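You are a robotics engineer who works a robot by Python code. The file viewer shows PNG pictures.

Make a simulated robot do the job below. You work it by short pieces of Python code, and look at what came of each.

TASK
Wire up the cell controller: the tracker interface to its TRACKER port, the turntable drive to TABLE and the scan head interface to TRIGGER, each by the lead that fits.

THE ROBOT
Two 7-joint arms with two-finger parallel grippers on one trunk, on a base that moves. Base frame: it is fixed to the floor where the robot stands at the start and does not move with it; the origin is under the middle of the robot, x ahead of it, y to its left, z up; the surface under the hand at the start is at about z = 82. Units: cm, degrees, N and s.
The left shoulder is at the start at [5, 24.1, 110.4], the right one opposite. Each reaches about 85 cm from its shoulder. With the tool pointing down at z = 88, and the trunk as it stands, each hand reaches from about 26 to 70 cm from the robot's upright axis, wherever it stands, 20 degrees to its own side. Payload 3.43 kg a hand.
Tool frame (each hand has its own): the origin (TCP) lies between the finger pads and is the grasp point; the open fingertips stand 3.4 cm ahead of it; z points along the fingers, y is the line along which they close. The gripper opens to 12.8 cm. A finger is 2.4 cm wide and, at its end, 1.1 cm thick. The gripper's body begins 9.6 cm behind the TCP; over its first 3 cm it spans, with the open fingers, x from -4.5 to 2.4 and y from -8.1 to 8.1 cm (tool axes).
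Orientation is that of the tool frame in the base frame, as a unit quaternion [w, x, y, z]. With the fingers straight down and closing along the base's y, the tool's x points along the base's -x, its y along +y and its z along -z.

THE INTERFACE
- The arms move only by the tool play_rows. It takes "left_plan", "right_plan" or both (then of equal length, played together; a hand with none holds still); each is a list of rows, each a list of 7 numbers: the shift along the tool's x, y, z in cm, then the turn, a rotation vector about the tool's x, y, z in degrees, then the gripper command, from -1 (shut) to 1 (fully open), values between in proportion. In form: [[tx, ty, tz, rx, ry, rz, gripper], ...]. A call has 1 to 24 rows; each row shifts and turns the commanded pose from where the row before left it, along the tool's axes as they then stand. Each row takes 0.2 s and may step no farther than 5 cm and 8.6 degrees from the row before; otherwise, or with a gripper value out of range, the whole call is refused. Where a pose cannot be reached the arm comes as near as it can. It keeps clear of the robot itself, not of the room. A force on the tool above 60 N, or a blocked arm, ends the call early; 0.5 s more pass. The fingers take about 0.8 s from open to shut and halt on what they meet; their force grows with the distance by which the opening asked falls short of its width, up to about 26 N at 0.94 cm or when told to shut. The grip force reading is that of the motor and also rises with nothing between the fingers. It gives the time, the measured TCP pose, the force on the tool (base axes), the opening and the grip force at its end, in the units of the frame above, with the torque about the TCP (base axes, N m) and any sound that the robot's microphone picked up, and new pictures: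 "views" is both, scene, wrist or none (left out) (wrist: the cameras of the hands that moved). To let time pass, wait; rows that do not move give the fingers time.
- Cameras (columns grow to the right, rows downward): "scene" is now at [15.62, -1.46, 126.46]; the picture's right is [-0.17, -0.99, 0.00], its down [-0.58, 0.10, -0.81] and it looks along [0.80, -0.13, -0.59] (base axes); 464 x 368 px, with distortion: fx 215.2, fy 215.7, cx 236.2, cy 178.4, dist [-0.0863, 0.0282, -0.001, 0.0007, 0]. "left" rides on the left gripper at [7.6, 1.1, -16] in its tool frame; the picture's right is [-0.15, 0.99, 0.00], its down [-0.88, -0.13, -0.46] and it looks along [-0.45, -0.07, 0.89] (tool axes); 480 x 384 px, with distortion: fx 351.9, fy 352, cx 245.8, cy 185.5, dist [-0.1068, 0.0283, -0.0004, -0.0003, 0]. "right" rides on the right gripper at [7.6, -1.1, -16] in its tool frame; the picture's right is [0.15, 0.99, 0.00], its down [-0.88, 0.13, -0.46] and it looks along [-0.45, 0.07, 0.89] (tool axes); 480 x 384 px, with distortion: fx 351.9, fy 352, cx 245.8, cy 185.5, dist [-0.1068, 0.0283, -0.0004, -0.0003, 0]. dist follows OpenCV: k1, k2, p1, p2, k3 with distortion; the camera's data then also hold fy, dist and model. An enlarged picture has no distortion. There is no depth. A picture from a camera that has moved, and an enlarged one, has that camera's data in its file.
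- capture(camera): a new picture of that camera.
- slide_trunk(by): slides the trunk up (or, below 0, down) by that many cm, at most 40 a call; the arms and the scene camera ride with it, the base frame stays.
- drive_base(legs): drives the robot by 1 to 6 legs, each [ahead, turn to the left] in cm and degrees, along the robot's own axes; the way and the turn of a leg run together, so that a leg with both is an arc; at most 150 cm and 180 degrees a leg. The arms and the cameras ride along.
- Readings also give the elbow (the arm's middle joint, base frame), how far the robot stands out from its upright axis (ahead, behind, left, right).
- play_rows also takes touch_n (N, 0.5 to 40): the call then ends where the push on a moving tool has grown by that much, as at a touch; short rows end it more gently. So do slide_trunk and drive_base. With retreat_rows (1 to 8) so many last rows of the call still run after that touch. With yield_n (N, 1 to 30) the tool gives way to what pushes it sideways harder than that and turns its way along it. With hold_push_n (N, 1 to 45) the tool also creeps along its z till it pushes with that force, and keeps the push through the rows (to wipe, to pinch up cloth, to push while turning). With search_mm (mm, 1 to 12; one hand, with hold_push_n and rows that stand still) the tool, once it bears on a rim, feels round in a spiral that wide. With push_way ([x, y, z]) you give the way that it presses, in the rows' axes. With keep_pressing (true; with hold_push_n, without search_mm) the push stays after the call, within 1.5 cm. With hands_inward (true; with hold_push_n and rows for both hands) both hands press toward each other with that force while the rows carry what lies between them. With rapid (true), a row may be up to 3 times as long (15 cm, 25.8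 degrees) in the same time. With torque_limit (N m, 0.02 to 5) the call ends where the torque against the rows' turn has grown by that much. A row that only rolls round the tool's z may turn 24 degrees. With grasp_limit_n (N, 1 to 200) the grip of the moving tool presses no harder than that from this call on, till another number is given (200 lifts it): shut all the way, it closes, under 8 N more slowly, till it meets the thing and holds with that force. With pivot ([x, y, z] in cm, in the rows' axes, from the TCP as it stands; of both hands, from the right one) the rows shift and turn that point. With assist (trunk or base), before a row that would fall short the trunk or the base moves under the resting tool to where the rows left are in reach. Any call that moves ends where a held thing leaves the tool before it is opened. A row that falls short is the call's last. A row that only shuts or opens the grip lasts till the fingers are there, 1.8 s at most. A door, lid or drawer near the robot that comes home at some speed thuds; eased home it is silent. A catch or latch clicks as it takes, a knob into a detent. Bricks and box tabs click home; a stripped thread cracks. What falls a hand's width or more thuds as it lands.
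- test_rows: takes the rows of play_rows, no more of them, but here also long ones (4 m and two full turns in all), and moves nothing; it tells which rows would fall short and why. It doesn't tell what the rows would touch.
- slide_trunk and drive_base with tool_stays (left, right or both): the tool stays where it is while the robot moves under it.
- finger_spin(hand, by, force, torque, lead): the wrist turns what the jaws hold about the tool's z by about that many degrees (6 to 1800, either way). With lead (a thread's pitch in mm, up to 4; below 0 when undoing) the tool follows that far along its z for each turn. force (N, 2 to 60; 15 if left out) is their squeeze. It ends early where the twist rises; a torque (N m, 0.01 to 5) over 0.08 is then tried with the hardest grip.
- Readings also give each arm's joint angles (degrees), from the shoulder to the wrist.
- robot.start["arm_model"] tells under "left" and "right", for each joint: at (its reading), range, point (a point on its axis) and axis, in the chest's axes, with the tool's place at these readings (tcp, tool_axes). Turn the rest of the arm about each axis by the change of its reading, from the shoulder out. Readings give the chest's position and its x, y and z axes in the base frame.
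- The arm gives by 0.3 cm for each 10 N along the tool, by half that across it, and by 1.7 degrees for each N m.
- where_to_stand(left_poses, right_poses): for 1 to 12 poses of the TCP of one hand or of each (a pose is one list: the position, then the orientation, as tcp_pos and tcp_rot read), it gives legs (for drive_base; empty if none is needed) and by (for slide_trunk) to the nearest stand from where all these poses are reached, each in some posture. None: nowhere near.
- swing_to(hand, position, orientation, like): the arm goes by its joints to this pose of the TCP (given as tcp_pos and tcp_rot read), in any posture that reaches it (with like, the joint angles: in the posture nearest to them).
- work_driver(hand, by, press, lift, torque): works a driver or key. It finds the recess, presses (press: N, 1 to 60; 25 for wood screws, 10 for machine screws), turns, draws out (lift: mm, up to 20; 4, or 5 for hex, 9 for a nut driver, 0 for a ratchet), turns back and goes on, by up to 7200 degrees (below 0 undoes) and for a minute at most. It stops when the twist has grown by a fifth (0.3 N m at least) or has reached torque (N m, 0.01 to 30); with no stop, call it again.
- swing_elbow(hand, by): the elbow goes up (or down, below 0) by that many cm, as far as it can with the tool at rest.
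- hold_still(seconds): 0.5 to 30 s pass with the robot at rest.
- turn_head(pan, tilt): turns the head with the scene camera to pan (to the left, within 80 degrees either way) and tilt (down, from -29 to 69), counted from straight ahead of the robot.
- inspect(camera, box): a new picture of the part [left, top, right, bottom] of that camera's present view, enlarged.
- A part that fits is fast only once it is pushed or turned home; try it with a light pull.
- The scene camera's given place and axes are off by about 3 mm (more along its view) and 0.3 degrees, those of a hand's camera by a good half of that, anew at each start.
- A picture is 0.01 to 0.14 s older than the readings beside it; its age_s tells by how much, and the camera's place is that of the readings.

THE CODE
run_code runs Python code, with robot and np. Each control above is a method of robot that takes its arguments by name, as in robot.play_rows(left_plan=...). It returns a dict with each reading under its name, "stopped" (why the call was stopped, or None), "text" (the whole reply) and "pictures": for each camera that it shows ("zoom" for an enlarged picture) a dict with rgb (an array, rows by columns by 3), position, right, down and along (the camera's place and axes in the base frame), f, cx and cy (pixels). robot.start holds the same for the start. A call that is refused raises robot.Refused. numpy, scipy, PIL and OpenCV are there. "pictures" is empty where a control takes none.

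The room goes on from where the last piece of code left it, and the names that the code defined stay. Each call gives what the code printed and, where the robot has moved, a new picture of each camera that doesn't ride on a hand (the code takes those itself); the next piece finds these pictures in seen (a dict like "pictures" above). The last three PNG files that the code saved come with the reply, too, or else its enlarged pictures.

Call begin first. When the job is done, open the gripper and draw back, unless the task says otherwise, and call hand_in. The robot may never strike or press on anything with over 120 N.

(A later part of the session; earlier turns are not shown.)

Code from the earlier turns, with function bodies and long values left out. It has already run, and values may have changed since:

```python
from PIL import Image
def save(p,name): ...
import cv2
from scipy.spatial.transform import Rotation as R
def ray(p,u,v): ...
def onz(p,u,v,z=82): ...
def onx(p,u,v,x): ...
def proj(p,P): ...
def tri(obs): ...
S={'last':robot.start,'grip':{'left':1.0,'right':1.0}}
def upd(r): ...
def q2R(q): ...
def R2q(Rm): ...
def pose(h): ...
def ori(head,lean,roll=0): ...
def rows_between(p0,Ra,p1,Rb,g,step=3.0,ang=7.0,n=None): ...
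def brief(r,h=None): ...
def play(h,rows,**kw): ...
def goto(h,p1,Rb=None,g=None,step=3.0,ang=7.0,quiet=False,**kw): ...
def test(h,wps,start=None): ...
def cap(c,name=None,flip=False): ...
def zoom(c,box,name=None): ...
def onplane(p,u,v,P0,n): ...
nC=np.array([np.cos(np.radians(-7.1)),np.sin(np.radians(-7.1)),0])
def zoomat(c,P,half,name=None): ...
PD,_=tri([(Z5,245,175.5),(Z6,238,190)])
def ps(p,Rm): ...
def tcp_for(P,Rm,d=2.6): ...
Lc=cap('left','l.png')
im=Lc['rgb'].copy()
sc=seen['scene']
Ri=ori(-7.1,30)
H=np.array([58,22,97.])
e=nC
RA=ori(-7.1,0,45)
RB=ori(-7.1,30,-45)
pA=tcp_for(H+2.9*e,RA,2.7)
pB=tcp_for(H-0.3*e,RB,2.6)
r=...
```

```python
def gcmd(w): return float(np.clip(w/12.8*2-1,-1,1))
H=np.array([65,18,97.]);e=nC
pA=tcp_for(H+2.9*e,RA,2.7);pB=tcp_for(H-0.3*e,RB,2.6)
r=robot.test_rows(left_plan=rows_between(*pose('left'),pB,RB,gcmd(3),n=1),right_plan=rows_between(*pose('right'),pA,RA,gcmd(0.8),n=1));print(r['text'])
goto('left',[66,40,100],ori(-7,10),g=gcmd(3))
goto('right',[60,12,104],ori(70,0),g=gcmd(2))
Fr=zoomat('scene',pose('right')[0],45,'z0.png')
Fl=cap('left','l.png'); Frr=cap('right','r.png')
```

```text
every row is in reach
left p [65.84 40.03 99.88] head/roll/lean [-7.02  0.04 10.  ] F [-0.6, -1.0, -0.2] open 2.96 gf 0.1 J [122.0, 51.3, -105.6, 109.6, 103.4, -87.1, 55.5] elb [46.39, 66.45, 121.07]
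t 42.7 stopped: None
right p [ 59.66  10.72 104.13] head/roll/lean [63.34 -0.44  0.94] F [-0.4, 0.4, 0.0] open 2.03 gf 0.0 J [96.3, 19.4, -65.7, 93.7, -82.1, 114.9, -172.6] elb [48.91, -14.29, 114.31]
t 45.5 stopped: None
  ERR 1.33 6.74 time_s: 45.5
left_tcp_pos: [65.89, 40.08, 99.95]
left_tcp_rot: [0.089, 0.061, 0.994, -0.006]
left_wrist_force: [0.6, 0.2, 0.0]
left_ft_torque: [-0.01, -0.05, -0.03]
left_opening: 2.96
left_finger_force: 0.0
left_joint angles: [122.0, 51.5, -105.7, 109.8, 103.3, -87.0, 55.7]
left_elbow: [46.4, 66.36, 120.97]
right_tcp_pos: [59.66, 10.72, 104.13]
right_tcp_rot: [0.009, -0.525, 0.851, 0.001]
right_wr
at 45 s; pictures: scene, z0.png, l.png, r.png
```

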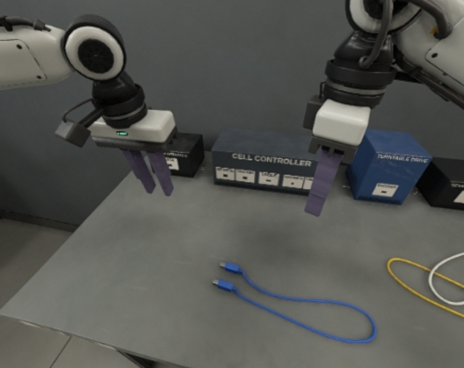

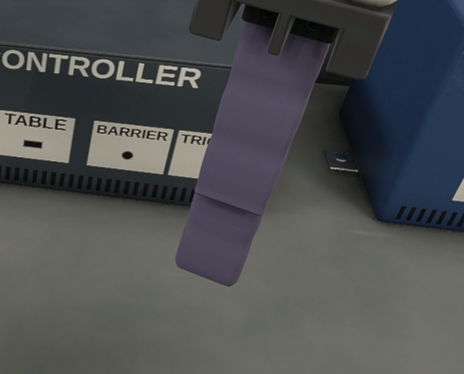

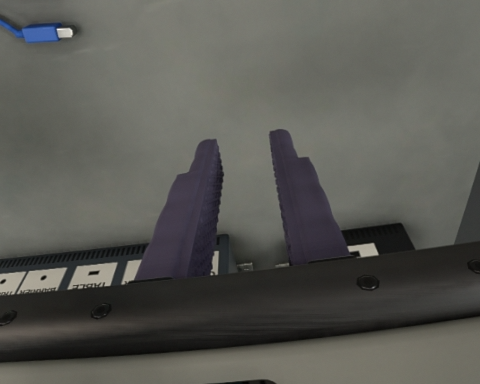

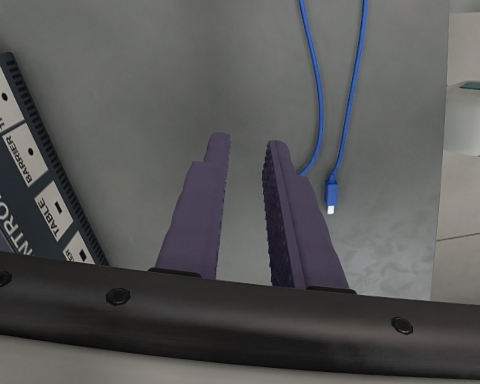

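```python
def totool(h,P):
    p,Rm=pose(h); return Rm.inv().apply(np.array(P)-p)
def fromtool(h,v):
    p,Rm=pose(h); return p+Rm.apply(v)
pr,Rr=pose('right')
for uv in [(175,266),(235,289),(188,216),(254,238),(197,192),(262,214)]:
    print(uv,totool('right',onplane(Fr,*uv,fromtool('right',[0,-2.1,0]),Rr.apply([0,1,0]))))
Fz=zoomat('right',fromtool('right',[0,0,2.5]),45,'z0.png')
def mark(p,pts,name,lines=None):
    im=p['rgb'].copy(); im=cv2.resize(im,None,fx=2,fy=2,interpolation=cv2.INTER_CUBIC)
    for P in pts:
        u,v=proj(p,P); cv2.circle(im,(int(round(2*u+.5)),int(round(2*v+.5))),2,(255,0,0),-1)
    for a,b,c in (lines or []):
        A=proj(p,a)*2+.5;B=proj(p,b)*2+.5
        cv2.line(im,tuple(int(round(x)) for x in A),tuple(int(round(x)) for x in B),c,1,cv2.LINE_AA)
    Image.fromarray(im).save(name)
def finger_lines(h,w=None):
    if w is None: w=S['last'][h+'_opening']
    L=[]
    for s in (1,-1):
        c=[fromtool(h,v) for v in ([1.2,s*w/2,0],[1.2,s*w/2,3.4],[-1.2,s*w/2,3.4],[-1.2,s*w/2,0])]
        L+=[(c[i],c[i+1],(255,255,0)) for i in range(3)]
    return L
mark(Fz,[],'z0.png',finger_lines('right'))
Fz2=zoomat('left',fromtool('left',[0,0,2.5]),45)
mark(Fz2,[],'z1.png',finger_lines('left'))
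```

```text
(175, 266) [-1.03 -2.1   7.4 ]
(235, 289) [ 1.78 -2.1   7.39]
(188, 216) [-1.13 -2.1   4.14]
(254, 238) [ 1.76 -2.1   4.04]
(197, 192) [-1.07 -2.1   2.63]
(262, 214) [ 1.72 -2.1   2.6 ]
at 45 s; pictures: z0.png, z1.png
```

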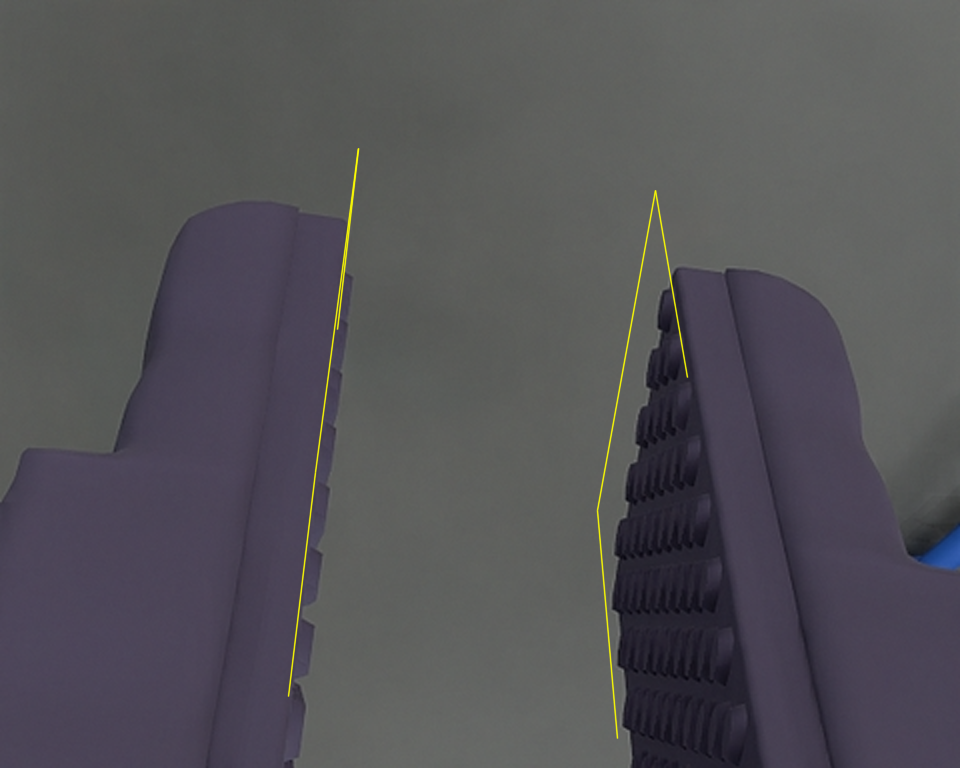

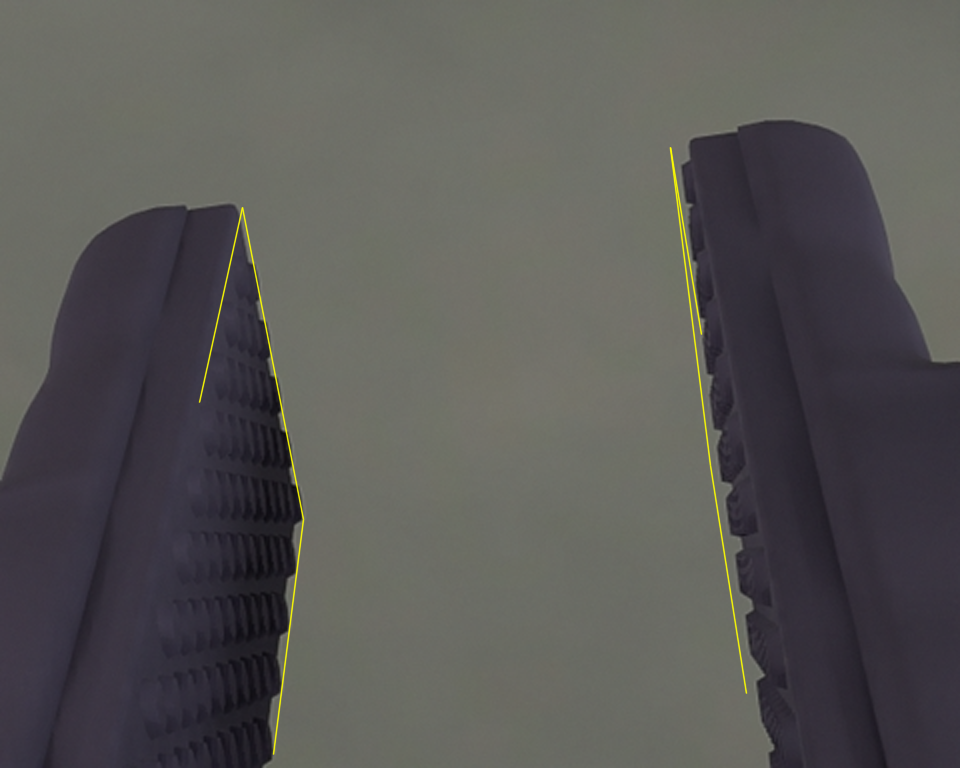

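```python
print(totool('right',Fz['position']),totool('left',Fz2['position']))
def still(t=0.5):
    return upd(robot.hold_still(seconds=t))
brief(still())
Fz=zoomat('right',fromtool('right',[0,0,2.5]),45)
print(totool('right',Fz['position']))
for h in ('left','right'):
    p=cap(h); Rm=pose(h)[1]
    print(h,[np.round(Rm.inv().apply(p[k]),4).tolist() for k in ('right','down','along')],np.round(totool(h,p['position']),3).tolist())
mark(Fz,[],'z0.png',finger_lines('right'))
Fr=zoomat('scene',pose('right')[0],45)
mark(Fr,[],'z1.png',finger_lines('right',4.2))
```

```text
[  7.36  -1.12 -16.04] [  7.77   1.22 -16.11]
left p [65.92 40.07 99.93] head/roll/lean [-7.03 -0.06 10.24] F [-0.4, -0.2, -0.6] open 2.96 gf 0.1 J [122.0, 51.5, -105.7, 109.8, 103.3, -87.0, 55.7] elb [46.4, 66.36, 120.97]
right p [ 59.67  10.72 104.11] head/roll/lean [63.34 -0.38  0.84] F [0.5, -0.1, -0.8] open 2.03 gf 0.0 J [96.3, 19.4, -65.8, 93.8, -82.1, 114.9, -172.5] elb [48.91, -14.29, 114.31]
t 46.0 stopped: None
[  7.38  -1.09 -16.04]
left [[-0.1467, 0.9892, 0.0011], [-0.8816, -0.1302, -0.4538], [-0.4488, -0.0675, 0.891]] [7.77, 1.228, -16.119]
right [[0.1452, 0.9894, 0.001], [-0.8808, 0.1298, -0.4555], [-0.4508, 0.0651, 0.8902]] [7.375, -1.085, -16.043]
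at 46 s; pictures: scene, z0.png, z1.png
```

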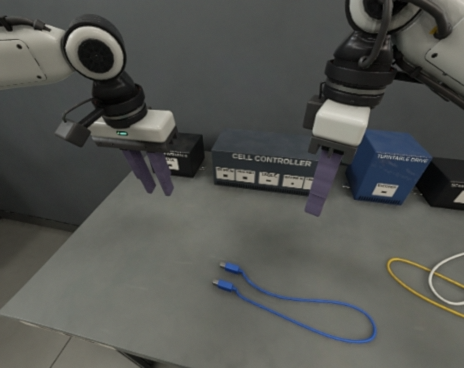

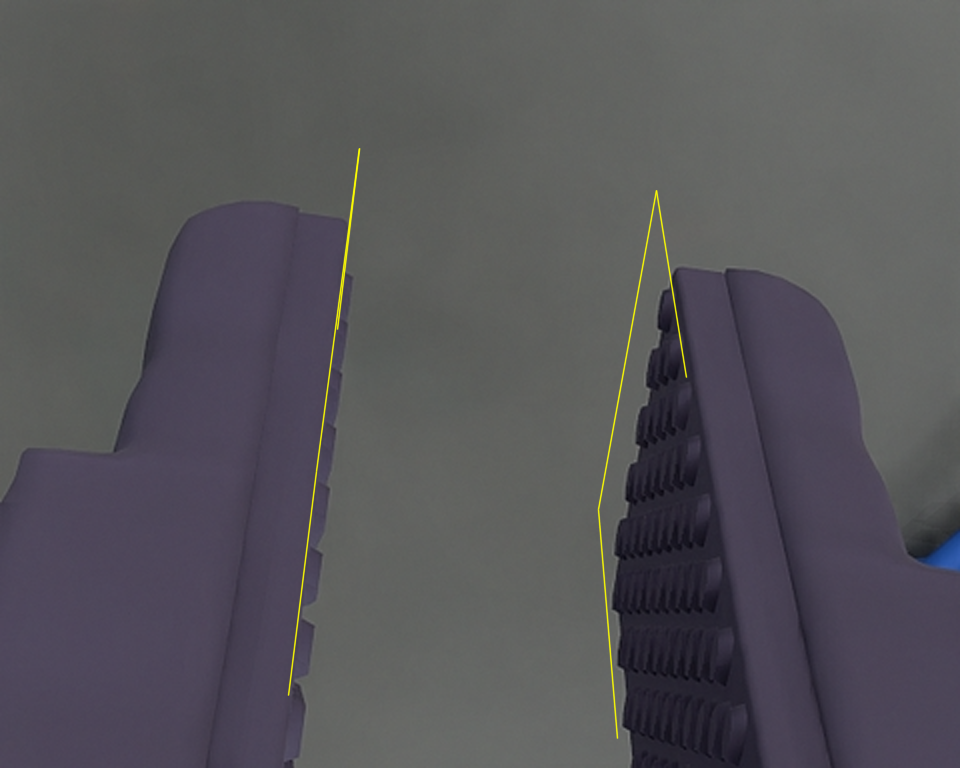

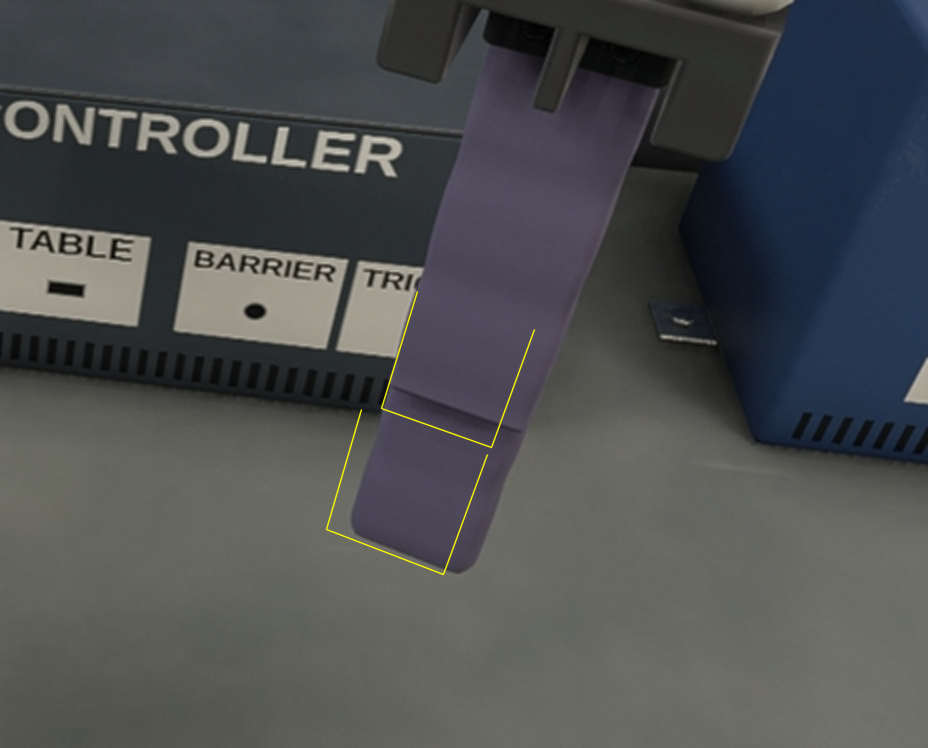

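```python
import time
from scipy import ndimage as ndi
FE={'office':[86.59,28.77,86.14],'tracker':[85.79,22.71,86.14],'table':[84.9,15.64,86.16],'barrier':[83.97,8.61,86.15],'trigger':[83.32,2.54,86.13],'data':[90.53,47.34,86.33],'encoder':[79.58,-17.26,87.56],'sync':[76.81,-39.26,88.14]}
def find_hole(p,P,rad_cm=1.0):
    u,v=proj(p,P); d=np.linalg.norm(np.array(P)-p['position']); s=p['f']/d
    g=cv2.GaussianBlur(p['rgb'].astype(np.float32).mean(2),(0,0),0.8)
    H,W=g.shape; r=int(1.5*s)
    if not(0<u<W and 0<v<H): return None
    sub=g[max(0,int(v)-r):int(v)+r,max(0,int(u)-r):int(u)+r]
    hi=np.percentile(sub,85); lo=np.percentile(sub,1)
    if hi-lo<50: return None
    m=g<lo+0.33*(hi-lo)
    lab,n=ndi.label(m); best=None
    for i,sl in enumerate(ndi.find_objects(lab)):
        mm=lab[sl]==i+1; a=mm.sum()/s/s
        if not 0.15<a<1.5: continue
        cy,cx=ndi.center_of_mass(mm); cx+=sl[1].start; cy+=sl[0].start
        dd=np.hypot(cx-u,cy-v)/s
        pts=np.argwhere(mm)[:,::-1].astype(np.int32); hull=cv2.contourArea(cv2.convexHull(pts))
        if mm.sum()<0.93*hull: continue
        dil=ndi.binary_dilation(lab==i+1,iterations=max(3,int(0.3*s)))&~ndi.binary_dilation(lab==i+1,iterations=max(2,int(0.18*s)))
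        if np.percentile(g[dil],2)<lo+0.7*(hi-lo): continue
        if dd<rad_cm and (best is None or dd<best[0]): best=(dd,cx,cy,a)
    return best
OBS=[]
def zbox(p,u,v,half):
    H,W=p['rgb'].shape[:2]; hw=half*W/H
    b=[u-hw,v-half,u+hw,v+half]
    if b[0]<0: b[2]-=b[0]; b[0]=0
    if b[1]<0: b[3]-=b[1]; b[1]=0
    if b[2]>W: b[0]-=b[2]-W; b[2]=W
    if b[3]>H: b[1]-=b[3]-H; b[3]=H
    return b
def observe(c):
    still(0.5)
    p=cap(c); H,W=p['rgb'].shape[:2]; got=[]
    for n,P in FE.items():
        if (np.array(P)-p['position'])@p['along']<5: continue
        u,v=proj(p,P)
        if not(15<u<W-15 and 15<v<(H-15 if c=='scene' else 270)): continue
        z=zoom(c,zbox(p,u,v,34))
        b=find_hole(z,P)
        if b: 
            OBS.append(dict(c=c,n=n,p={k:v for k,v in z.items() if k!='rgb'},u=b[1],v=b[2],tcp=pose(c) if c!='scene' else None)); got.append((n,round(b[0],2),round(b[3],2)))
    print(c,got, np.round(totool(c,p['position']),2) if c!='scene' else '')
t0=time.time()
goto('right',[62,-8,100],ori(15,30),g=1,quiet=True); observe('right')
goto('left',[68,40,98],ori(-7,35),g=1,quiet=True); observe('left')
observe('scene')
print(time.time()-t0)
```

```text
right [] [  7.44  -0.98 -15.86]
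left [('office', np.float64(0.51), np.float64(1.07)), ('barrier', np.float64(0.63), np.float64(0.51)), ('data', np.float64(0.17), np.float64(1.14))] [  7.83   1.11 -15.97]
scene [('office', np.float64(0.41), np.float64(0.86)), ('tracker', np.float64(0.42), np.float64(0.88)), ('table', np.float64(0.46), np.float64(0.56)), ('barrier', np.float64(0.51), np.float64(0.36)), ('trigger', np.float64(0.6), np.float64(0.36)), ('encoder', np.float64(0.75), np.float64(0.83))] 
21.56261706352234
at 51 s; pictures: scene, 118_zoom.png, 119_zoom.png, 120_zoom.png
```

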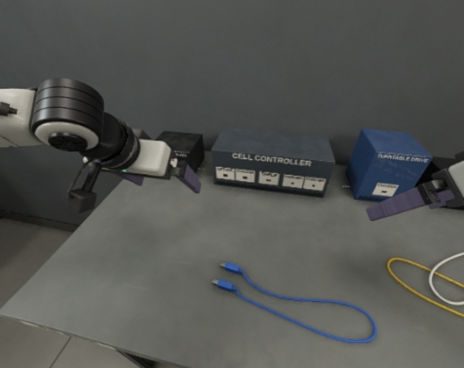

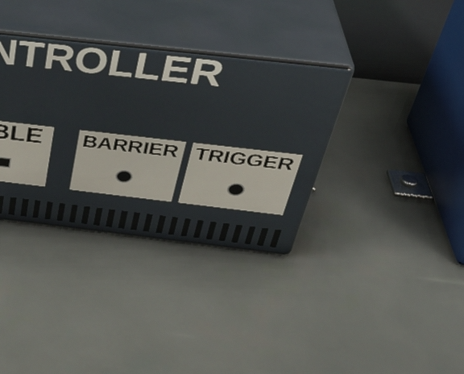

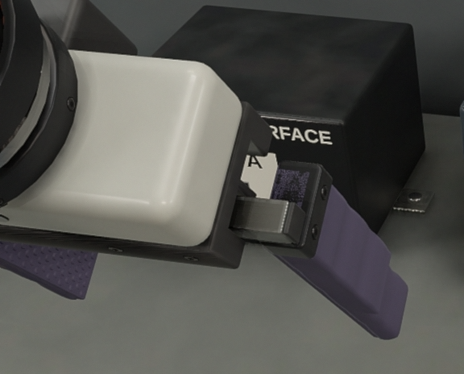

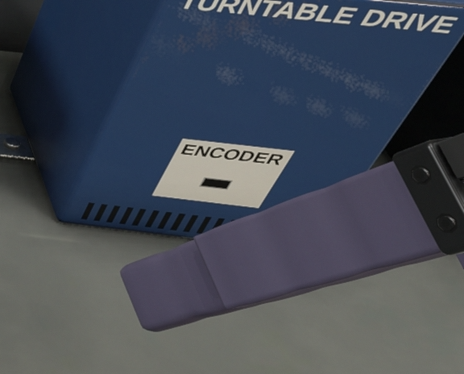

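```python
p=cap('right'); mark(p,list(FE.values()),'r.png')
z=zoomat('right',FE['trigger'],34); mark(z,list(FE.values()),'z0.png')
print(find_hole(z,FE['trigger'],1.5))
```

```text
(np.float64(1.0046132370122927), np.float64(273.75791139240505), np.float64(216.91772151898735), np.float64(0.3287397930582216))
at 51 s; pictures: r.png, z0.png
```

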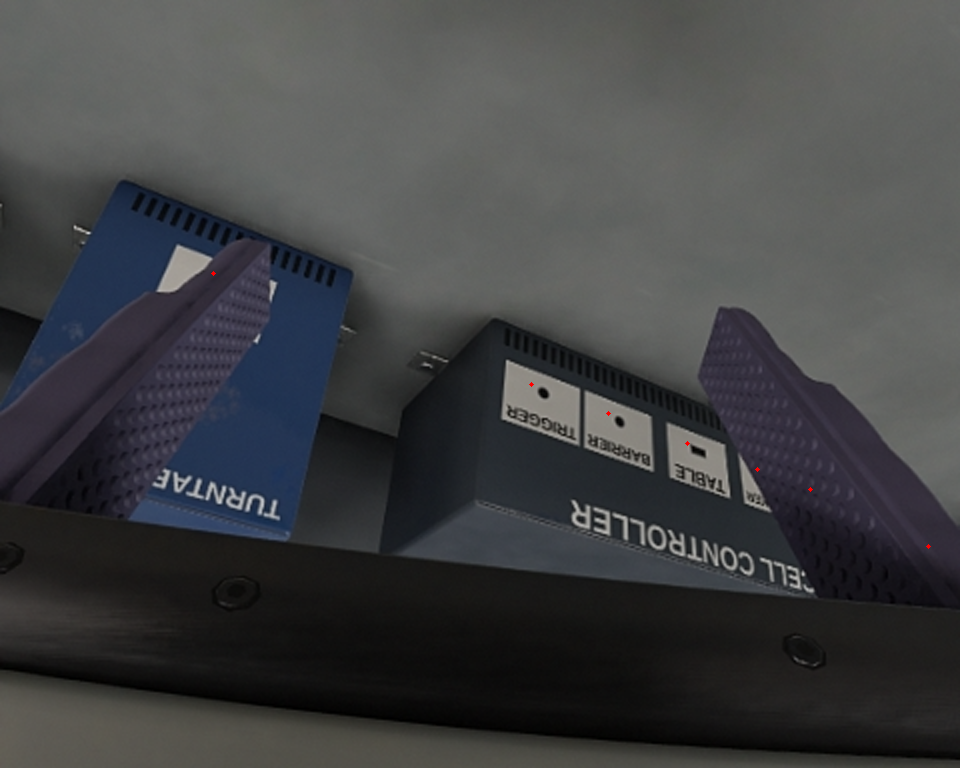

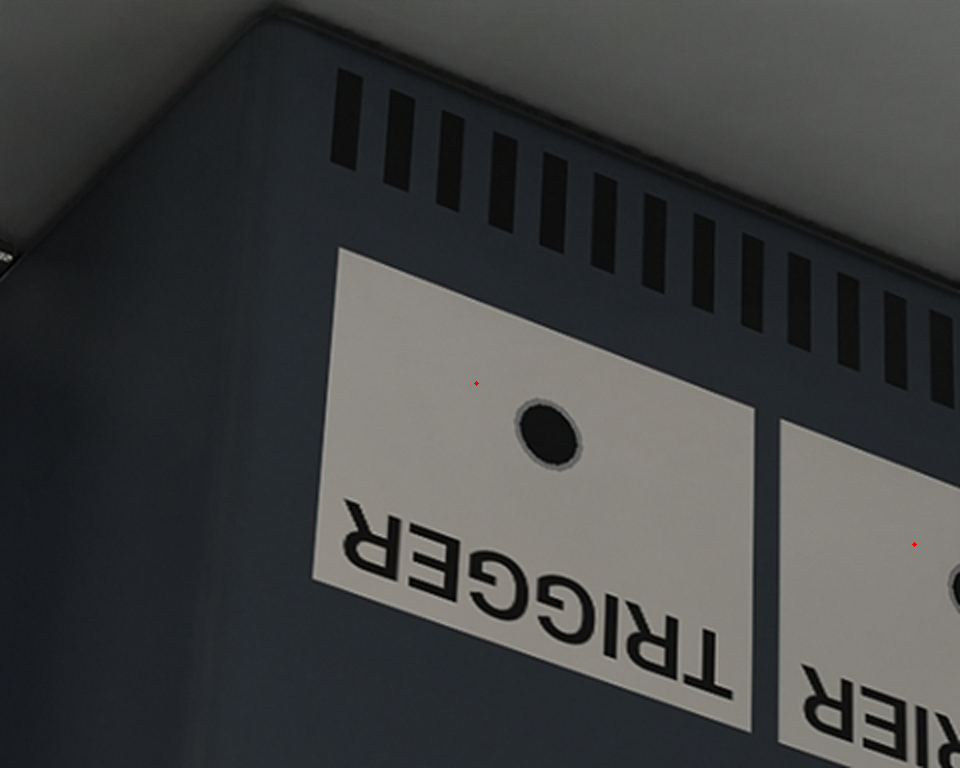

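```python
find_hole.__defaults__=(1.4,)
observe('right')
for P,o in [([68,6,96],(-7,40,0)),([68,8,99],(0,35,40)),([70,12,97],(25,45,10)),([70,6,99],(-15,35,-30)),([74,12,94],(5,38,0)),([62,-6,98],(-35,45,0))]:
    r=robot.test_rows(right_plan=rows_between(*pose('right'),P,ori(*o),1,n=1))
    if 'every row' not in r['text']: print('skip',P,o,r['text'][:150]); continue
    goto('right',P,ori(*o),quiet=True); observe('right')
goto('right',[58,-12,104],ori(-7,20),quiet=True)
```

```text
right [('table', np.float64(1.11), np.float64(0.55)), ('barrier', np.float64(1.02), np.float64(0.32)), ('trigger', np.float64(1.02), np.float64(0.33))] [  7.44  -0.97 -15.87]
right [('office', np.float64(1.04), np.float64(1.48)), ('tracker', np.float64(0.84), np.float64(1.31)), ('barrier', np.float64(0.51), np.float64(0.41)), ('trigger', np.float64(0.41), np.float64(0.41))] [  7.55  -1.06 -15.95]
right [('office', np.float64(0.51), np.float64(0.89)), ('tracker', np.float64(0.44), np.float64(0.91)), ('table', np.float64(0.36), np.float64(0.62)), ('barrier', np.float64(0.27), np.float64(0.4)), ('data', np.float64(0.5), np.float64(0.86))] [  7.5   -1.12 -15.94]
right [('office', np.float64(0.91), np.float64(0.8)), ('tracker', np.float64(0.83), np.float64(0.87)), ('table', np.float64(0.74), np.float64(0.66)), ('barrier', np.float64(0.67), np.float64(0.48)), ('trigger', np.float64(0.62), np.float64(0.67))] [  7.43  -0.97 -15.98]
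right [('trigger', np.float64(0.43), np.float64(0.38))] [  7.46  -0.97 -15.97]
right [('table', np.float64(0.63), np.float64(0.67)), ('barrier', np.float64(0.44), np.float64(0.43))] [  7.72  -0.99 -15.88]
  ERR 0.42 0.21 time_s: 64.4
left_tcp_pos: [68.1, 39.85, 98.03]
left_tcp_rot: [0.298, 0.057, 0.953, -0.019]
left_wrist_force: [0.1, -0.4, 0.5]
left_ft_torque: [-0.01, 0.0, -0.02]
left_opening: 12.81
left_finger_force: 0.1
left_joint angles: [121.4, 59.9, -110.6, 129.0, 73.5, -72.8, 71.7]
left_elbow: [43.66, 69.33, 118.83]
right_tcp_pos: [61.94, -5.64, 97.8]
right_tcp_rot: [0.364, 0.279, 0.881, -0.116]
right_wrist
right [('trigger', np.float64(0.93), np.float64(0.64)), ('encoder', np.float64(1.03), np.float64(0.61))] [  7.59  -1.13 -16.06]
at 67 s; pictures: scene, 185_zoom.png, 186_zoom.png, 187_zoom.png
```

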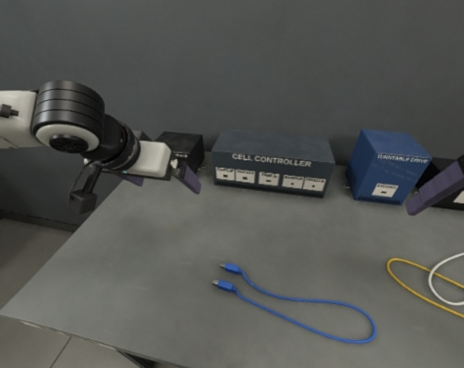

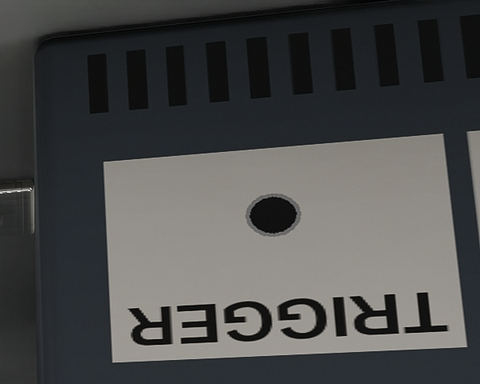

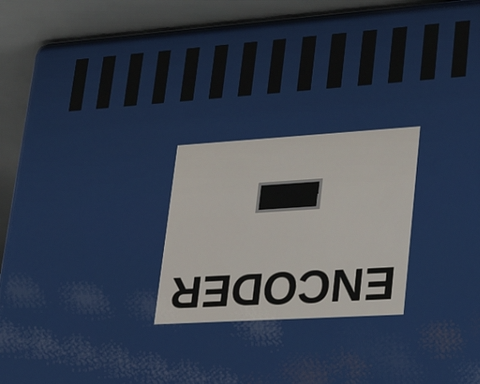

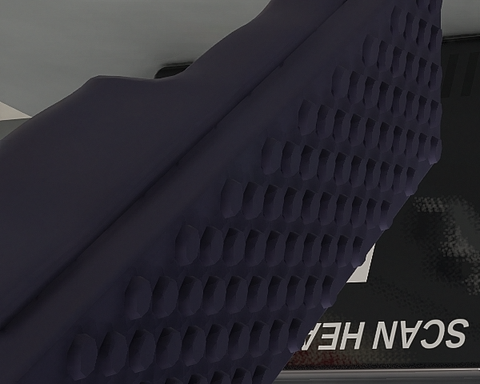

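```python
for P,o in [([76,44,94],(0,42,0)),([74,38,99],(-10,35,-40)),([72,30,97],(-35,45,-10)),([73,20,99],(0,35,30)),([75,21,93],(-7,38,0)),([72,36,98],(30,40,0)),([66,24,106],(-7,25,0))]:
    r=robot.test_rows(left_plan=rows_between(*pose('left'),P,ori(*o),1,n=1))
    if 'every row' not in r['text']: print('skip',P,o,r['text'][:150]); continue
    goto('left',P,ori(*o),quiet=True); observe('left')
goto('left',[58,58,108],ori(-7,10),quiet=True)
observe('scene')
```

```text
left [('office', np.float64(0.65), np.float64(1.4)), ('data', np.float64(0.11), np.float64(1.11))] [  7.74   1.28 -16.05]
left [('office', np.float64(0.56), np.float64(0.99)), ('tracker', np.float64(0.55), np.float64(0.94)), ('table', np.float64(0.59), np.float64(0.59)), ('barrier', np.float64(0.62), np.float64(0.34)), ('trigger', np.float64(0.76), np.float64(0.35))] [  7.75   1.09 -16.01]
  ERR 0.33 0.54 time_s: 72.4
left_tcp_pos: [72.09, 29.86, 97.29]
left_tcp_rot: [0.336, 0.247, 0.888, -0.194]
left_wrist_force: [-0.4, 0.1, 0.4]
left_ft_torque: [-0.01, 0.0, 0.01]
left_opening: 12.81
left_finger_force: 0.1
left_joint angles: [111.3, 56.9, -108.7, 118.5, 78.1, -42.3, 45.4]
left_elbow: [46.15, 68.21, 116.61]
right_tcp_pos: [57.99, -12.26, 103.95]
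right_tcp_rot: [0.175, 0.059, 0.983, -0.01]
right_wri
left [('office', np.float64(0.66), np.float64(1.21)), ('tracker', np.float64(0.61), np.float64(1.01)), ('table', np.float64(0.61), np.float64(0.56)), ('barrier', np.float64(0.61), np.float64(0.29)), ('trigger', np.float64(0.7), np.float64(0.28))] [  7.84   1.   -15.93]
left [('office', np.float64(0.39), np.float64(0.94)), ('tracker', np.float64(0.32), np.float64(0.97)), ('data', np.float64(0.48), np.float64(1.0))] [  7.63   1.22 -15.97]
left [('tracker', np.float64(0.12), np.float64(1.13)), ('table', np.float64(0.2), np.float64(0.71)), ('trigger', np.float64(0.51), np.float64(0.5))] [  7.75   1.18 -16.23]
left [('office', np.float64(0.2), np.float64(1.38)), ('data', np.float64(0.37), np.float64(0.86))] [  7.51   1.24 -16.04]
  ERR 0.35 0.48 time_s: 81.1
left_tcp_pos: [66.08, 24.18, 106.29]
left_tcp_rot: [0.218, 0.062, 0.974, -0.016]
left_wrist_force: [1.2, -0.5, 0.1]
left_ft_torque: [0.0, 0.05, 0.02]
left_opening: 12.81
left_finger_force: 0.0
left_joint angles: [124.4, 27.0, -97.1, 105.4, 97.2, -84.7, 76.9]
left_elbow: [50.93, 55.0, 126.18]
right_tcp_pos: [58.0, -12.27, 103.95]
right_tcp_rot: [0.175, 0.059, 0.983, -0.01]
right_wrist_
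left [('office', np.float64(0.28), np.float64(0.92)), ('tracker', np.float64(0.24), np.float64(0.89)), ('table', np.float64(0.25), np.float64(0.56)), ('barrier', np.float64(0.22), np.float64(0.33)), ('data', np.float64(0.21), np.float64(1.27))] [  7.57   1.12 -16.09]
scene [('office', np.float64(0.41), np.float64(0.85)), ('tracker', np.float64(0.41), np.float64(0.87)), ('table', np.float64(0.46), np.float64(0.56)), ('barrier', np.float64(0.5), np.float64(0.33)), ('trigger', np.float64(0.59), np.float64(0.36)), ('data', np.float64(0.14), np.float64(0.9)), ('encoder', np.float64(0.76), np.float64(0.83))]
at 85 s; pictures: scene, 260_zoom.png, 261_zoom.png, 262_zoom.png
```

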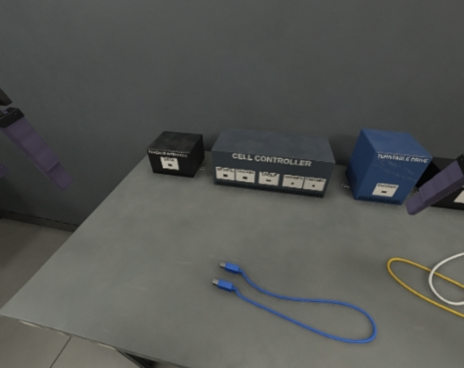

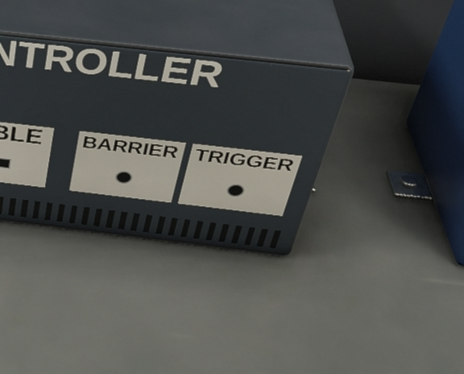

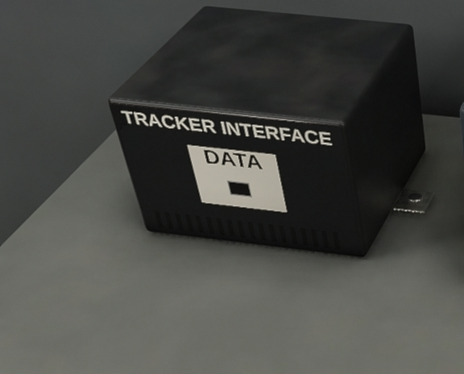

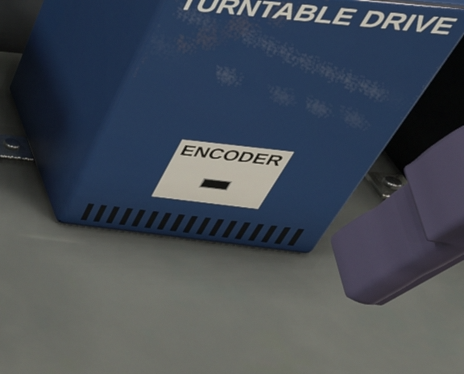

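```python
from scipy.optimize import least_squares
def camR(p):
    M=np.array([p['right'],p['down'],p['along']],float).T
    U,_,Vt=np.linalg.svd(M); return U@Vt
def corrected(p,d):
    M=camR(p); q=dict(p)
    q['position']=np.array(p['position'])+M@d[:3]
    M2=M@R.from_rotvec(np.radians(d[3:6])).as_matrix()
    q['right'],q['down'],q['along']=M2.T
    return q
cams=['left','right','scene']
def fit(OBS,verbose=True):
    names=sorted({o['n'] for o in OBS})
    def res(x):
        out=[]
        for o in OBS:
            q=corrected(o['p'],x[6*cams.index(o['c']):][:6]); P=x[18+3*names.index(o['n']):][:3]
            d=np.linalg.norm(P-q['position'])
            out+=list((proj(q,P)-[o['u'],o['v']])*d/q['f']/0.04)
        for i,s in enumerate([(0.2,0.2),(0.2,0.2),(0.35,0.3)]):
            out+=list(x[6*i:6*i+3]/s[0])+list(x[6*i+3:6*i+6]/s[1])
        return np.array(out)
    x0=np.concatenate([np.zeros(18)]+[FE[n] for n in names])
    s=least_squares(res,x0,loss='soft_l1',diff_step=1e-5,x_scale=0.1)
    x=s.x; rr=res(x)[:-18].reshape(-1,2)*0.04
    cov=np.linalg.inv(s.jac.T@s.jac); sd=np.sqrt(np.diag(cov))
    if verbose:
        for i,c in enumerate(cams): print(c,np.round(x[6*i:6*i+6],3),sd[6*i:6*i+6])
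        for i,n in enumerate(names): print(n,x[18+3*i:21+3*i],sd[18+3*i:21+3*i])
        print('rms',np.sqrt((rr**2).mean()))
        print([(o['c'][0],o['n'][:4],*np.round(r_,2).tolist()) for o,r_ in zip(OBS,rr)])
    return {c:x[6*i:6*i+6] for i,c in enumerate(cams)},{n:x[18+3*i:21+3*i] for i,n in enumerate(names)}
CAL,PT=fit(OBS)
```

```text
left [ 0.04 -0.09 -0.08  0.14  0.09 -0.19] [0.07 0.08 0.05 0.1  0.09 0.09]
right [-0.07 -0.36  0.35  0.23  0.27  0.07] [0.09 0.1  0.05 0.14 0.11 0.09]
scene [-0.24  0.07  0.46 -0.12 -0.28 -0.32] [0.17 0.26 0.08 0.23 0.14 0.09]
barrier [83.02  9.05 86.45] [0.05 0.04 0.05]
data [89.66 47.41 86.46] [0.09 0.07 0.06]
encoder [ 80.68 -16.66  86.63] [0.27 0.18 0.16]
office [85.45 28.84 86.46] [0.05 0.04 0.04]
table [83.86 15.97 86.44] [0.04 0.04 0.04]
tracker [84.72 22.9  86.44] [0.05 0.04 0.04]
trigger [82.27  3.12 86.5 ] [0.05 0.04 0.05]
rms 0.056628322286813526
[('l', 'offi', 0.02, -0.01), ('l', 'barr', -0.03, -0.15), ('l', 'data', 0.05, 0.05), ('s', 'offi', 0.0, -0.02), ('s', 'trac', 0.0, 0.01), ('s', 'tabl', 0.0, 0.01), ('s', 'barr', -0.0, 0.0), ('s', 'trig', -0.0, -0.01), ('s', 'enco', -0.0, -0.0), ('r', 'tabl', 0.02, -0.13), ('r', 'barr', 0.01, -0.1), ('r', 'trig', 0.03, -0.05), ('r', 'offi', 0.02, 0.05), ('r', 'trac', 0.02, 0.04), ('r', 'barr', 0.01, 0.07), ('r', 'trig', 0.0, 0.11), ('r', 'offi', 0.01, 0.05), ('r', 'trac', 0.0, 0.03), ('r', 'tabl', 0.02, 0.03), ('r', 'barr', 0.02, 0.05), ('r', 'data', -0.01, 0.02), ('r', 'offi', -0.05, -0.08), ('r', 'trac', -0.03, -0.09), ('r', 'tabl', -0.01, -0.09), ('r', 'barr', -0.0, -0.08), ('r', 'trig', 0.01, -0.05), ('r', 'trig', 0.01, -0.03), ('r', 'tabl', -0.06, 0.1), ('r', 'barr', -0.05, 0.12), ('r', 'trig', -0.05, -0.1), ('r', 'enco', -0.0, 0.0), ('l', 'offi', -0.07, -0.04), ('l', 'data',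 -0.07, 0.02), ('l', 'offi', -0.03, 0.04), ('l', 'trac', -0.02, 0.02), ('l', 'tabl', -0.0, 0.01), ('l', 'barr', 0.02, 0.03), ('l', 'trig', -0.01, 0.04), ('l', 'offi', 0.05, 0.16), ('l', 'trac', 0.02, 0.13), ('l', 'tabl', 0.0, 0.13), ('l', 'barr', 0.01, 0.13), ('l', 'trig', -0.03, 0.16), ('l', 'offi', -0.07, -0.04), ('l', 'trac', -0.1, -0.08), ('l', 'data', -0.03, -0.01), ('l', 'trac', 0.04, 0.01), ('l', 'tabl', 0.06, 0.0), ('l', 'trig', 0.1, 0.01), ('l', 'offi', 0.02, -0.06), ('l', 'data', -0.0, 0.01), ('l', 'offi', 0.01, -0.08), ('l', 'trac', 0.0, -0.11), ('l', 'tabl', -0.01, -0.12), ('l', 'barr', 0.0, -0.13), ('l', 'data', 0.03, -0.1), ('s', 'offi', -0.0, -0.02), ('s', 'trac', 0.01, 0.01), ('s', 'tabl', -0.0, 0.01), ('s', 'barr', -0.0, 0.01), ('s', 'trig', -0.0, -0.01), ('s', 'data', -0.0, 0.01), ('s', 'enco', 0.0, 0.0)]
at 85 s; pictures: none, as the robot has not moved
```

```python
MOUNT={}
for h in ('left','right'):
    ps_=[];Rs=[]
    for o in OBS:
        if o['c']==h:
            p,Rm=o['tcp']; ps_.append(Rm.inv().apply(o['p']['position']-p)); Rs.append(Rm.inv().as_matrix()@camR(o['p']))
    mp=np.mean(ps_,0); MR=R.from_matrix(np.array(Rs)).mean().as_matrix()
    q=corrected(dict(position=mp,right=MR[:,0],down=MR[:,1],along=MR[:,2]),CAL[h]); MOUNT[h]=q
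    print(h,mp,np.std(ps_,0),q['position'],np.round(q['along'],4), np.degrees((R.from_matrix(MR).inv()*R.from_matrix(np.array(Rs))).as_rotvec()).std(0))
_cap,_zoom=cap,zoom
def cap(c,name=None):
    q=corrected(_cap(c,name),CAL[c]); q['c']=c; return q
def zoom(c,box,name=None):
    q=corrected(_zoom(c,box,name),CAL[c]); q['c']=c; return q
def intool(p,h=None):
    q=dict(p); q.update({k:MOUNT[h or p['c']][k] for k in ('position','right','down','along')}); return q
def tool_from_cam(p):
    m=MOUNT[p['c']]; Rm=R.from_matrix(camR(p)@camR(m).T)
    return p['position']-Rm.apply(m['position']),Rm
def flines(w):
    L=[]
    for s in (1,-1):
        c=[np.array(v) for v in ([1.2,s*w/2,0],[1.2,s*w/2,3.4],[-1.2,s*w/2,3.4],[-1.2,s*w/2,0])]
        L+=[(c[i],c[i+1],(255,255,0)) for i in range(3)]
    return L
mark(intool(Fz,'right'),[],'z0.png',flines(2.03))
mark(intool(Fz2,'left'),[],'z1.png',flines(2.96))
mark(corrected(Fr,CAL['scene']),[],'z2.png',[(np.array([59.67,10.72,104.11])+ori(63.34,0.84,-0.38).apply(a),np.array([59.67,10.72,104.11])+ori(63.34,0.84,-0.38).apply(b),c) for a,b,c in flines(4.2)])
```

```text
left [  7.71   1.13 -16.03] [0.11 0.08 0.09] [  7.82   1.19 -16.06] [-0.45 -0.06  0.89] [0.08 0.08 0.07]
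right [  7.51  -1.04 -15.95] [0.09 0.07 0.05] [  7.67  -1.13 -15.48] [-0.45  0.07  0.89] [0.06 0.05 0.06]
at 85 s; pictures: z0.png, z1.png, z2.png
```

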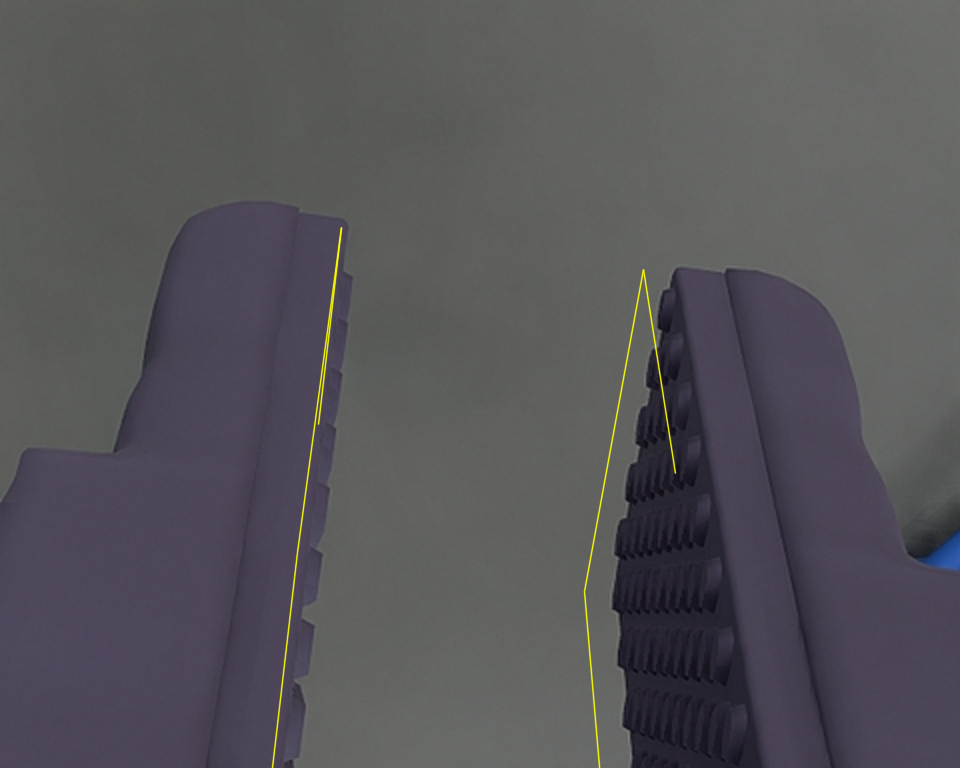

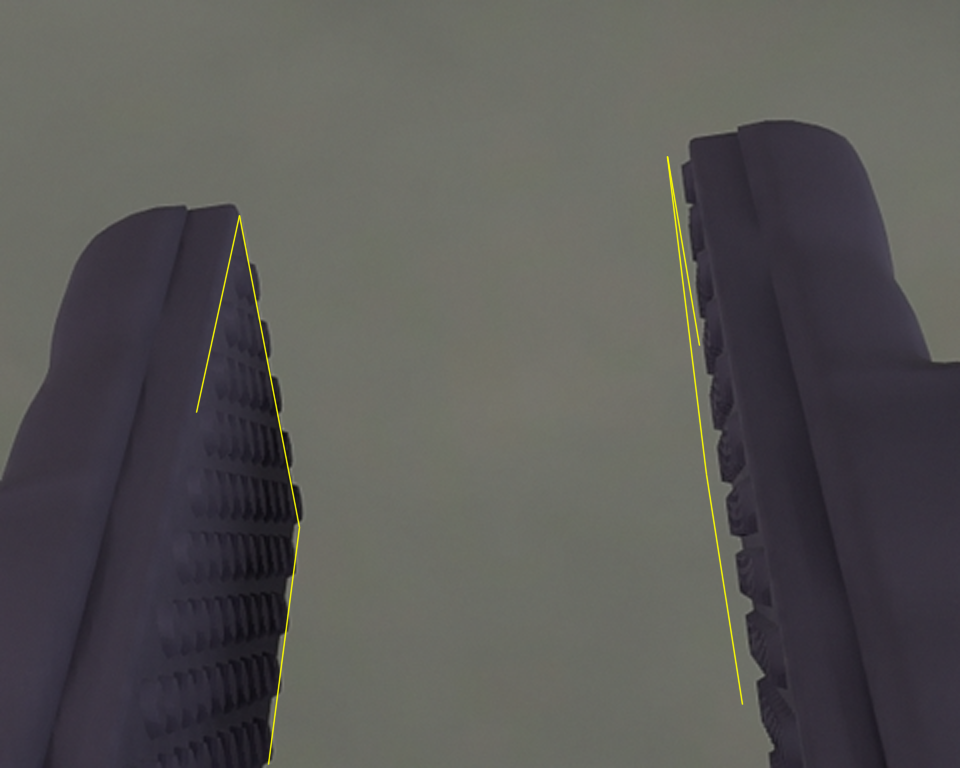

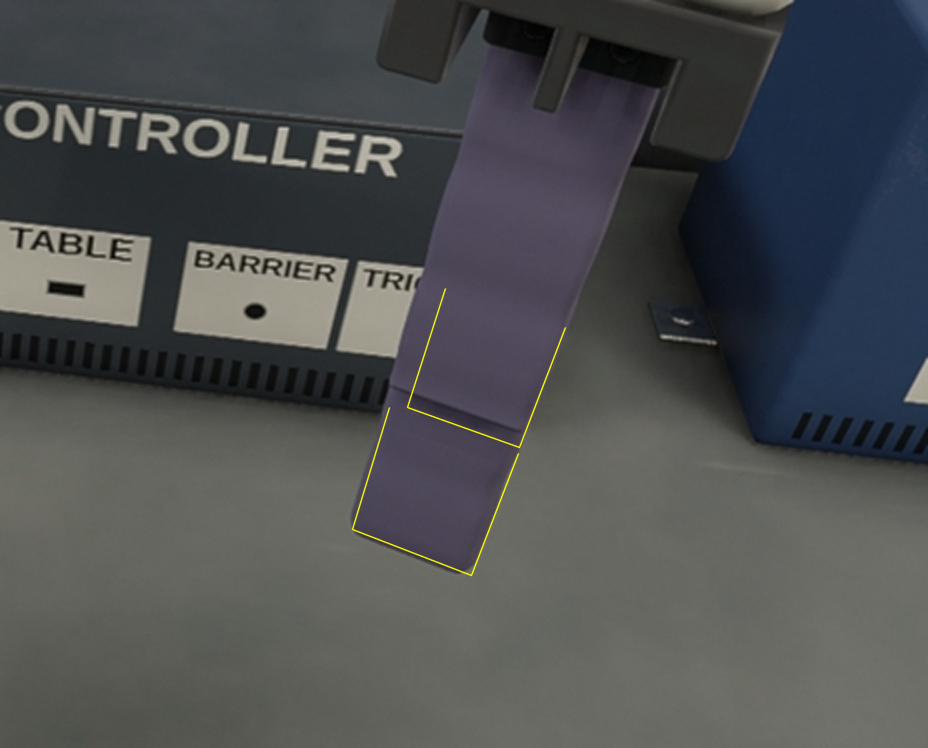

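```python
test('right',[([56,10,100],ori(-55,0)),([55,30,93],ori(-104,0)),([55,29,85.6],ori(-104,0)),([57,25,95],ori(-140,0)),(tcp_for(H+2.9*nC,ori(172.9,0,-45),2.7),ori(172.9,0,-45))])
goto('right',[56,10,100],ori(-55,0),g=gcmd(2.4),quiet=True)
goto('right',[55,30,92],ori(-104,0))
still()
A1=zoomat('right',[55.5,26,83],62,'z0.png')
A2=zoomat('scene',[55.5,26,83],28,'z1.png')
```

```text
every row is in reach
right p [54.75 30.41 92.02] head/roll/lean [-104.13   -0.02   -0.16] F [-0.1, -0.3, -0.3] open 2.36 gf 0.1 J [107.5, -8.6, -97.6, 84.7, -71.6, 81.7, 8.5] elb [50.17, 0.89, 119.01]
t 89.1 stopped: None
  ERR 0.48 0.21 time_s: 89.1
left_tcp_pos: [57.89, 57.81, 108.13]
left_tcp_rot: [0.085, 0.06, 0.995, -0.004]
left_wrist_force: [0.4, 0.2, -0.5]
left_ft_torque: [0.01, -0.01, -0.03]
left_opening: 12.81
left_finger_force: 0.0
left_joint angles: [130.3, 80.2, -91.9, 112.3, 106.4, -113.9, 35.0]
left_elbow: [35.07, 74.86, 115.05]
right_tcp_pos: [54.75, 30.41, 92.02]
right_tcp_rot: [-0.001, 0.789, 0.615, 0.001]
right_w
at 90 s; pictures: scene, z0.png, z1.png
```

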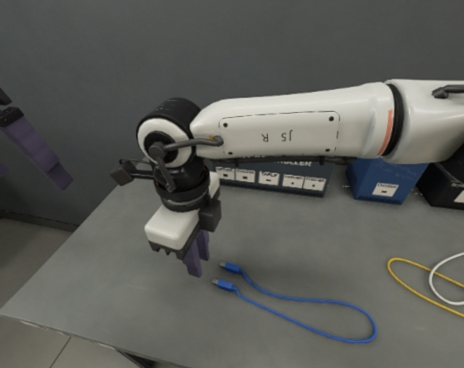

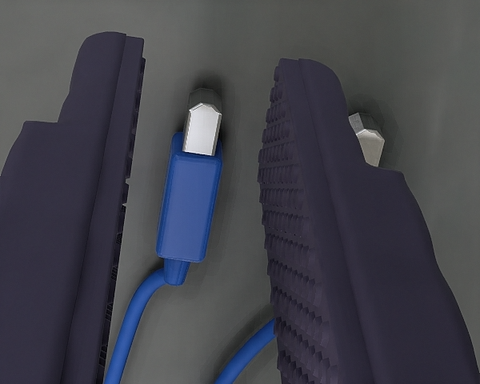

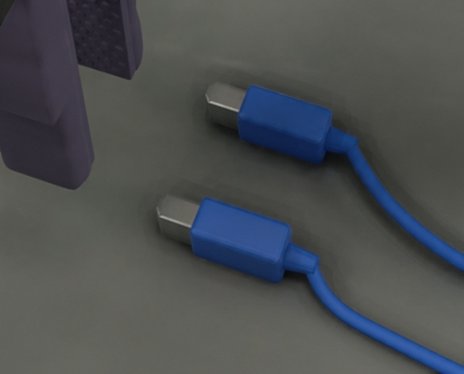

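```python
BLUE=dict(L=3.0,W=1.6,T=1.3,l=1.3,w=1.2,t=0.8)
def boxl(O,Rp,x0,x1,w,t,c):
    # plug frame: x forward, y wide, z thin
    V=[O+Rp.apply([x,sy*w/2,sz*t/2]) for x in (x0,x1) for sy,sz in ((1,1),(1,-1),(-1,-1),(-1,1))]
    return [(V[i],V[(i+1)%4],c) for i in range(4)]+[(V[4+i],V[4+(i+1)%4],c) for i in range(4)]+[(V[i],V[4+i],c) for i in range(4)]
def pluglines(O,Rp,D):
    O=np.array(O,float)
    return boxl(O,Rp,-D['L'],0,D['W'],D['T'],(255,128,0))+boxl(O,Rp,0,D['l'],D['w'],D['t'],(0,255,0))
def prot(head,roll=0,pitch=0): return R.from_euler('ZYX',[head,-pitch,roll],degrees=True)
for n,a,b in [('nf',(177,153),(194,228)),('ff',(220,159),(205,200)),('nb',(160,255),(282,254)),('fb',(203,261),(290,224)),('nt',(190,109),(160,215)),('ft',(221,114),(168,195))]:
    print(n,tri([(A1,*a),(A2,*b)]), onz(A1,*a,83.6))
print(tool_from_cam(A1)[0],pose('right')[0])
```

```text
nf (array([54.09, 27.14, 82.86]), [0.02, 0.02]) [54.12 27.49 83.6 ]
ff (array([55.1 , 26.88, 82.76]), [0.05, 0.05]) [55.15 27.22 83.6 ]
nb (array([53.38, 24.33, 83.03]), [0.06, 0.06]) [53.39 24.7  83.6 ]
fb (array([54.41, 24.1 , 83.  ]), [0.04, 0.04]) [54.46 24.42 83.6 ]
nt (array([54.51, 28.26, 82.74]), [0.01, 0.01]) [54.55 28.6  83.6 ]
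ft (array([55.22, 28.08, 82.71]), [0.06, 0.06]) [55.28 28.4  83.6 ]
[54.87 30.55 91.98] [54.77 30.37 92.04]
at 90 s; pictures: none, as the robot has not moved
```

```python
goto('right',[54.85,28.6,87.8],ori(-104.2,0),step=1.5)
still()
A1=zoomat('right',[54.5,27,83],55,'z0.png')
A2=zoomat('scene',[55,27.5,84],28,'z1.png')
print(pose('right')[0],tool_from_cam(A1)[0])
```

```text
right p [55.06 28.54 87.84] head/roll/lean [-104.13   -0.3     0.2 ] F [1.2, -0.3, -0.2] open 2.36 gf 0.0 J [105.1, -6.2, -102.3, 88.1, -73.8, 77.2, 8.3] elb [50.52, -0.44, 117.49]
t 91.0 stopped: None
[55.07 28.53 87.84] [55.05 28.58 87.8 ]
at 91 s; pictures: scene, z0.png, z1.png
```

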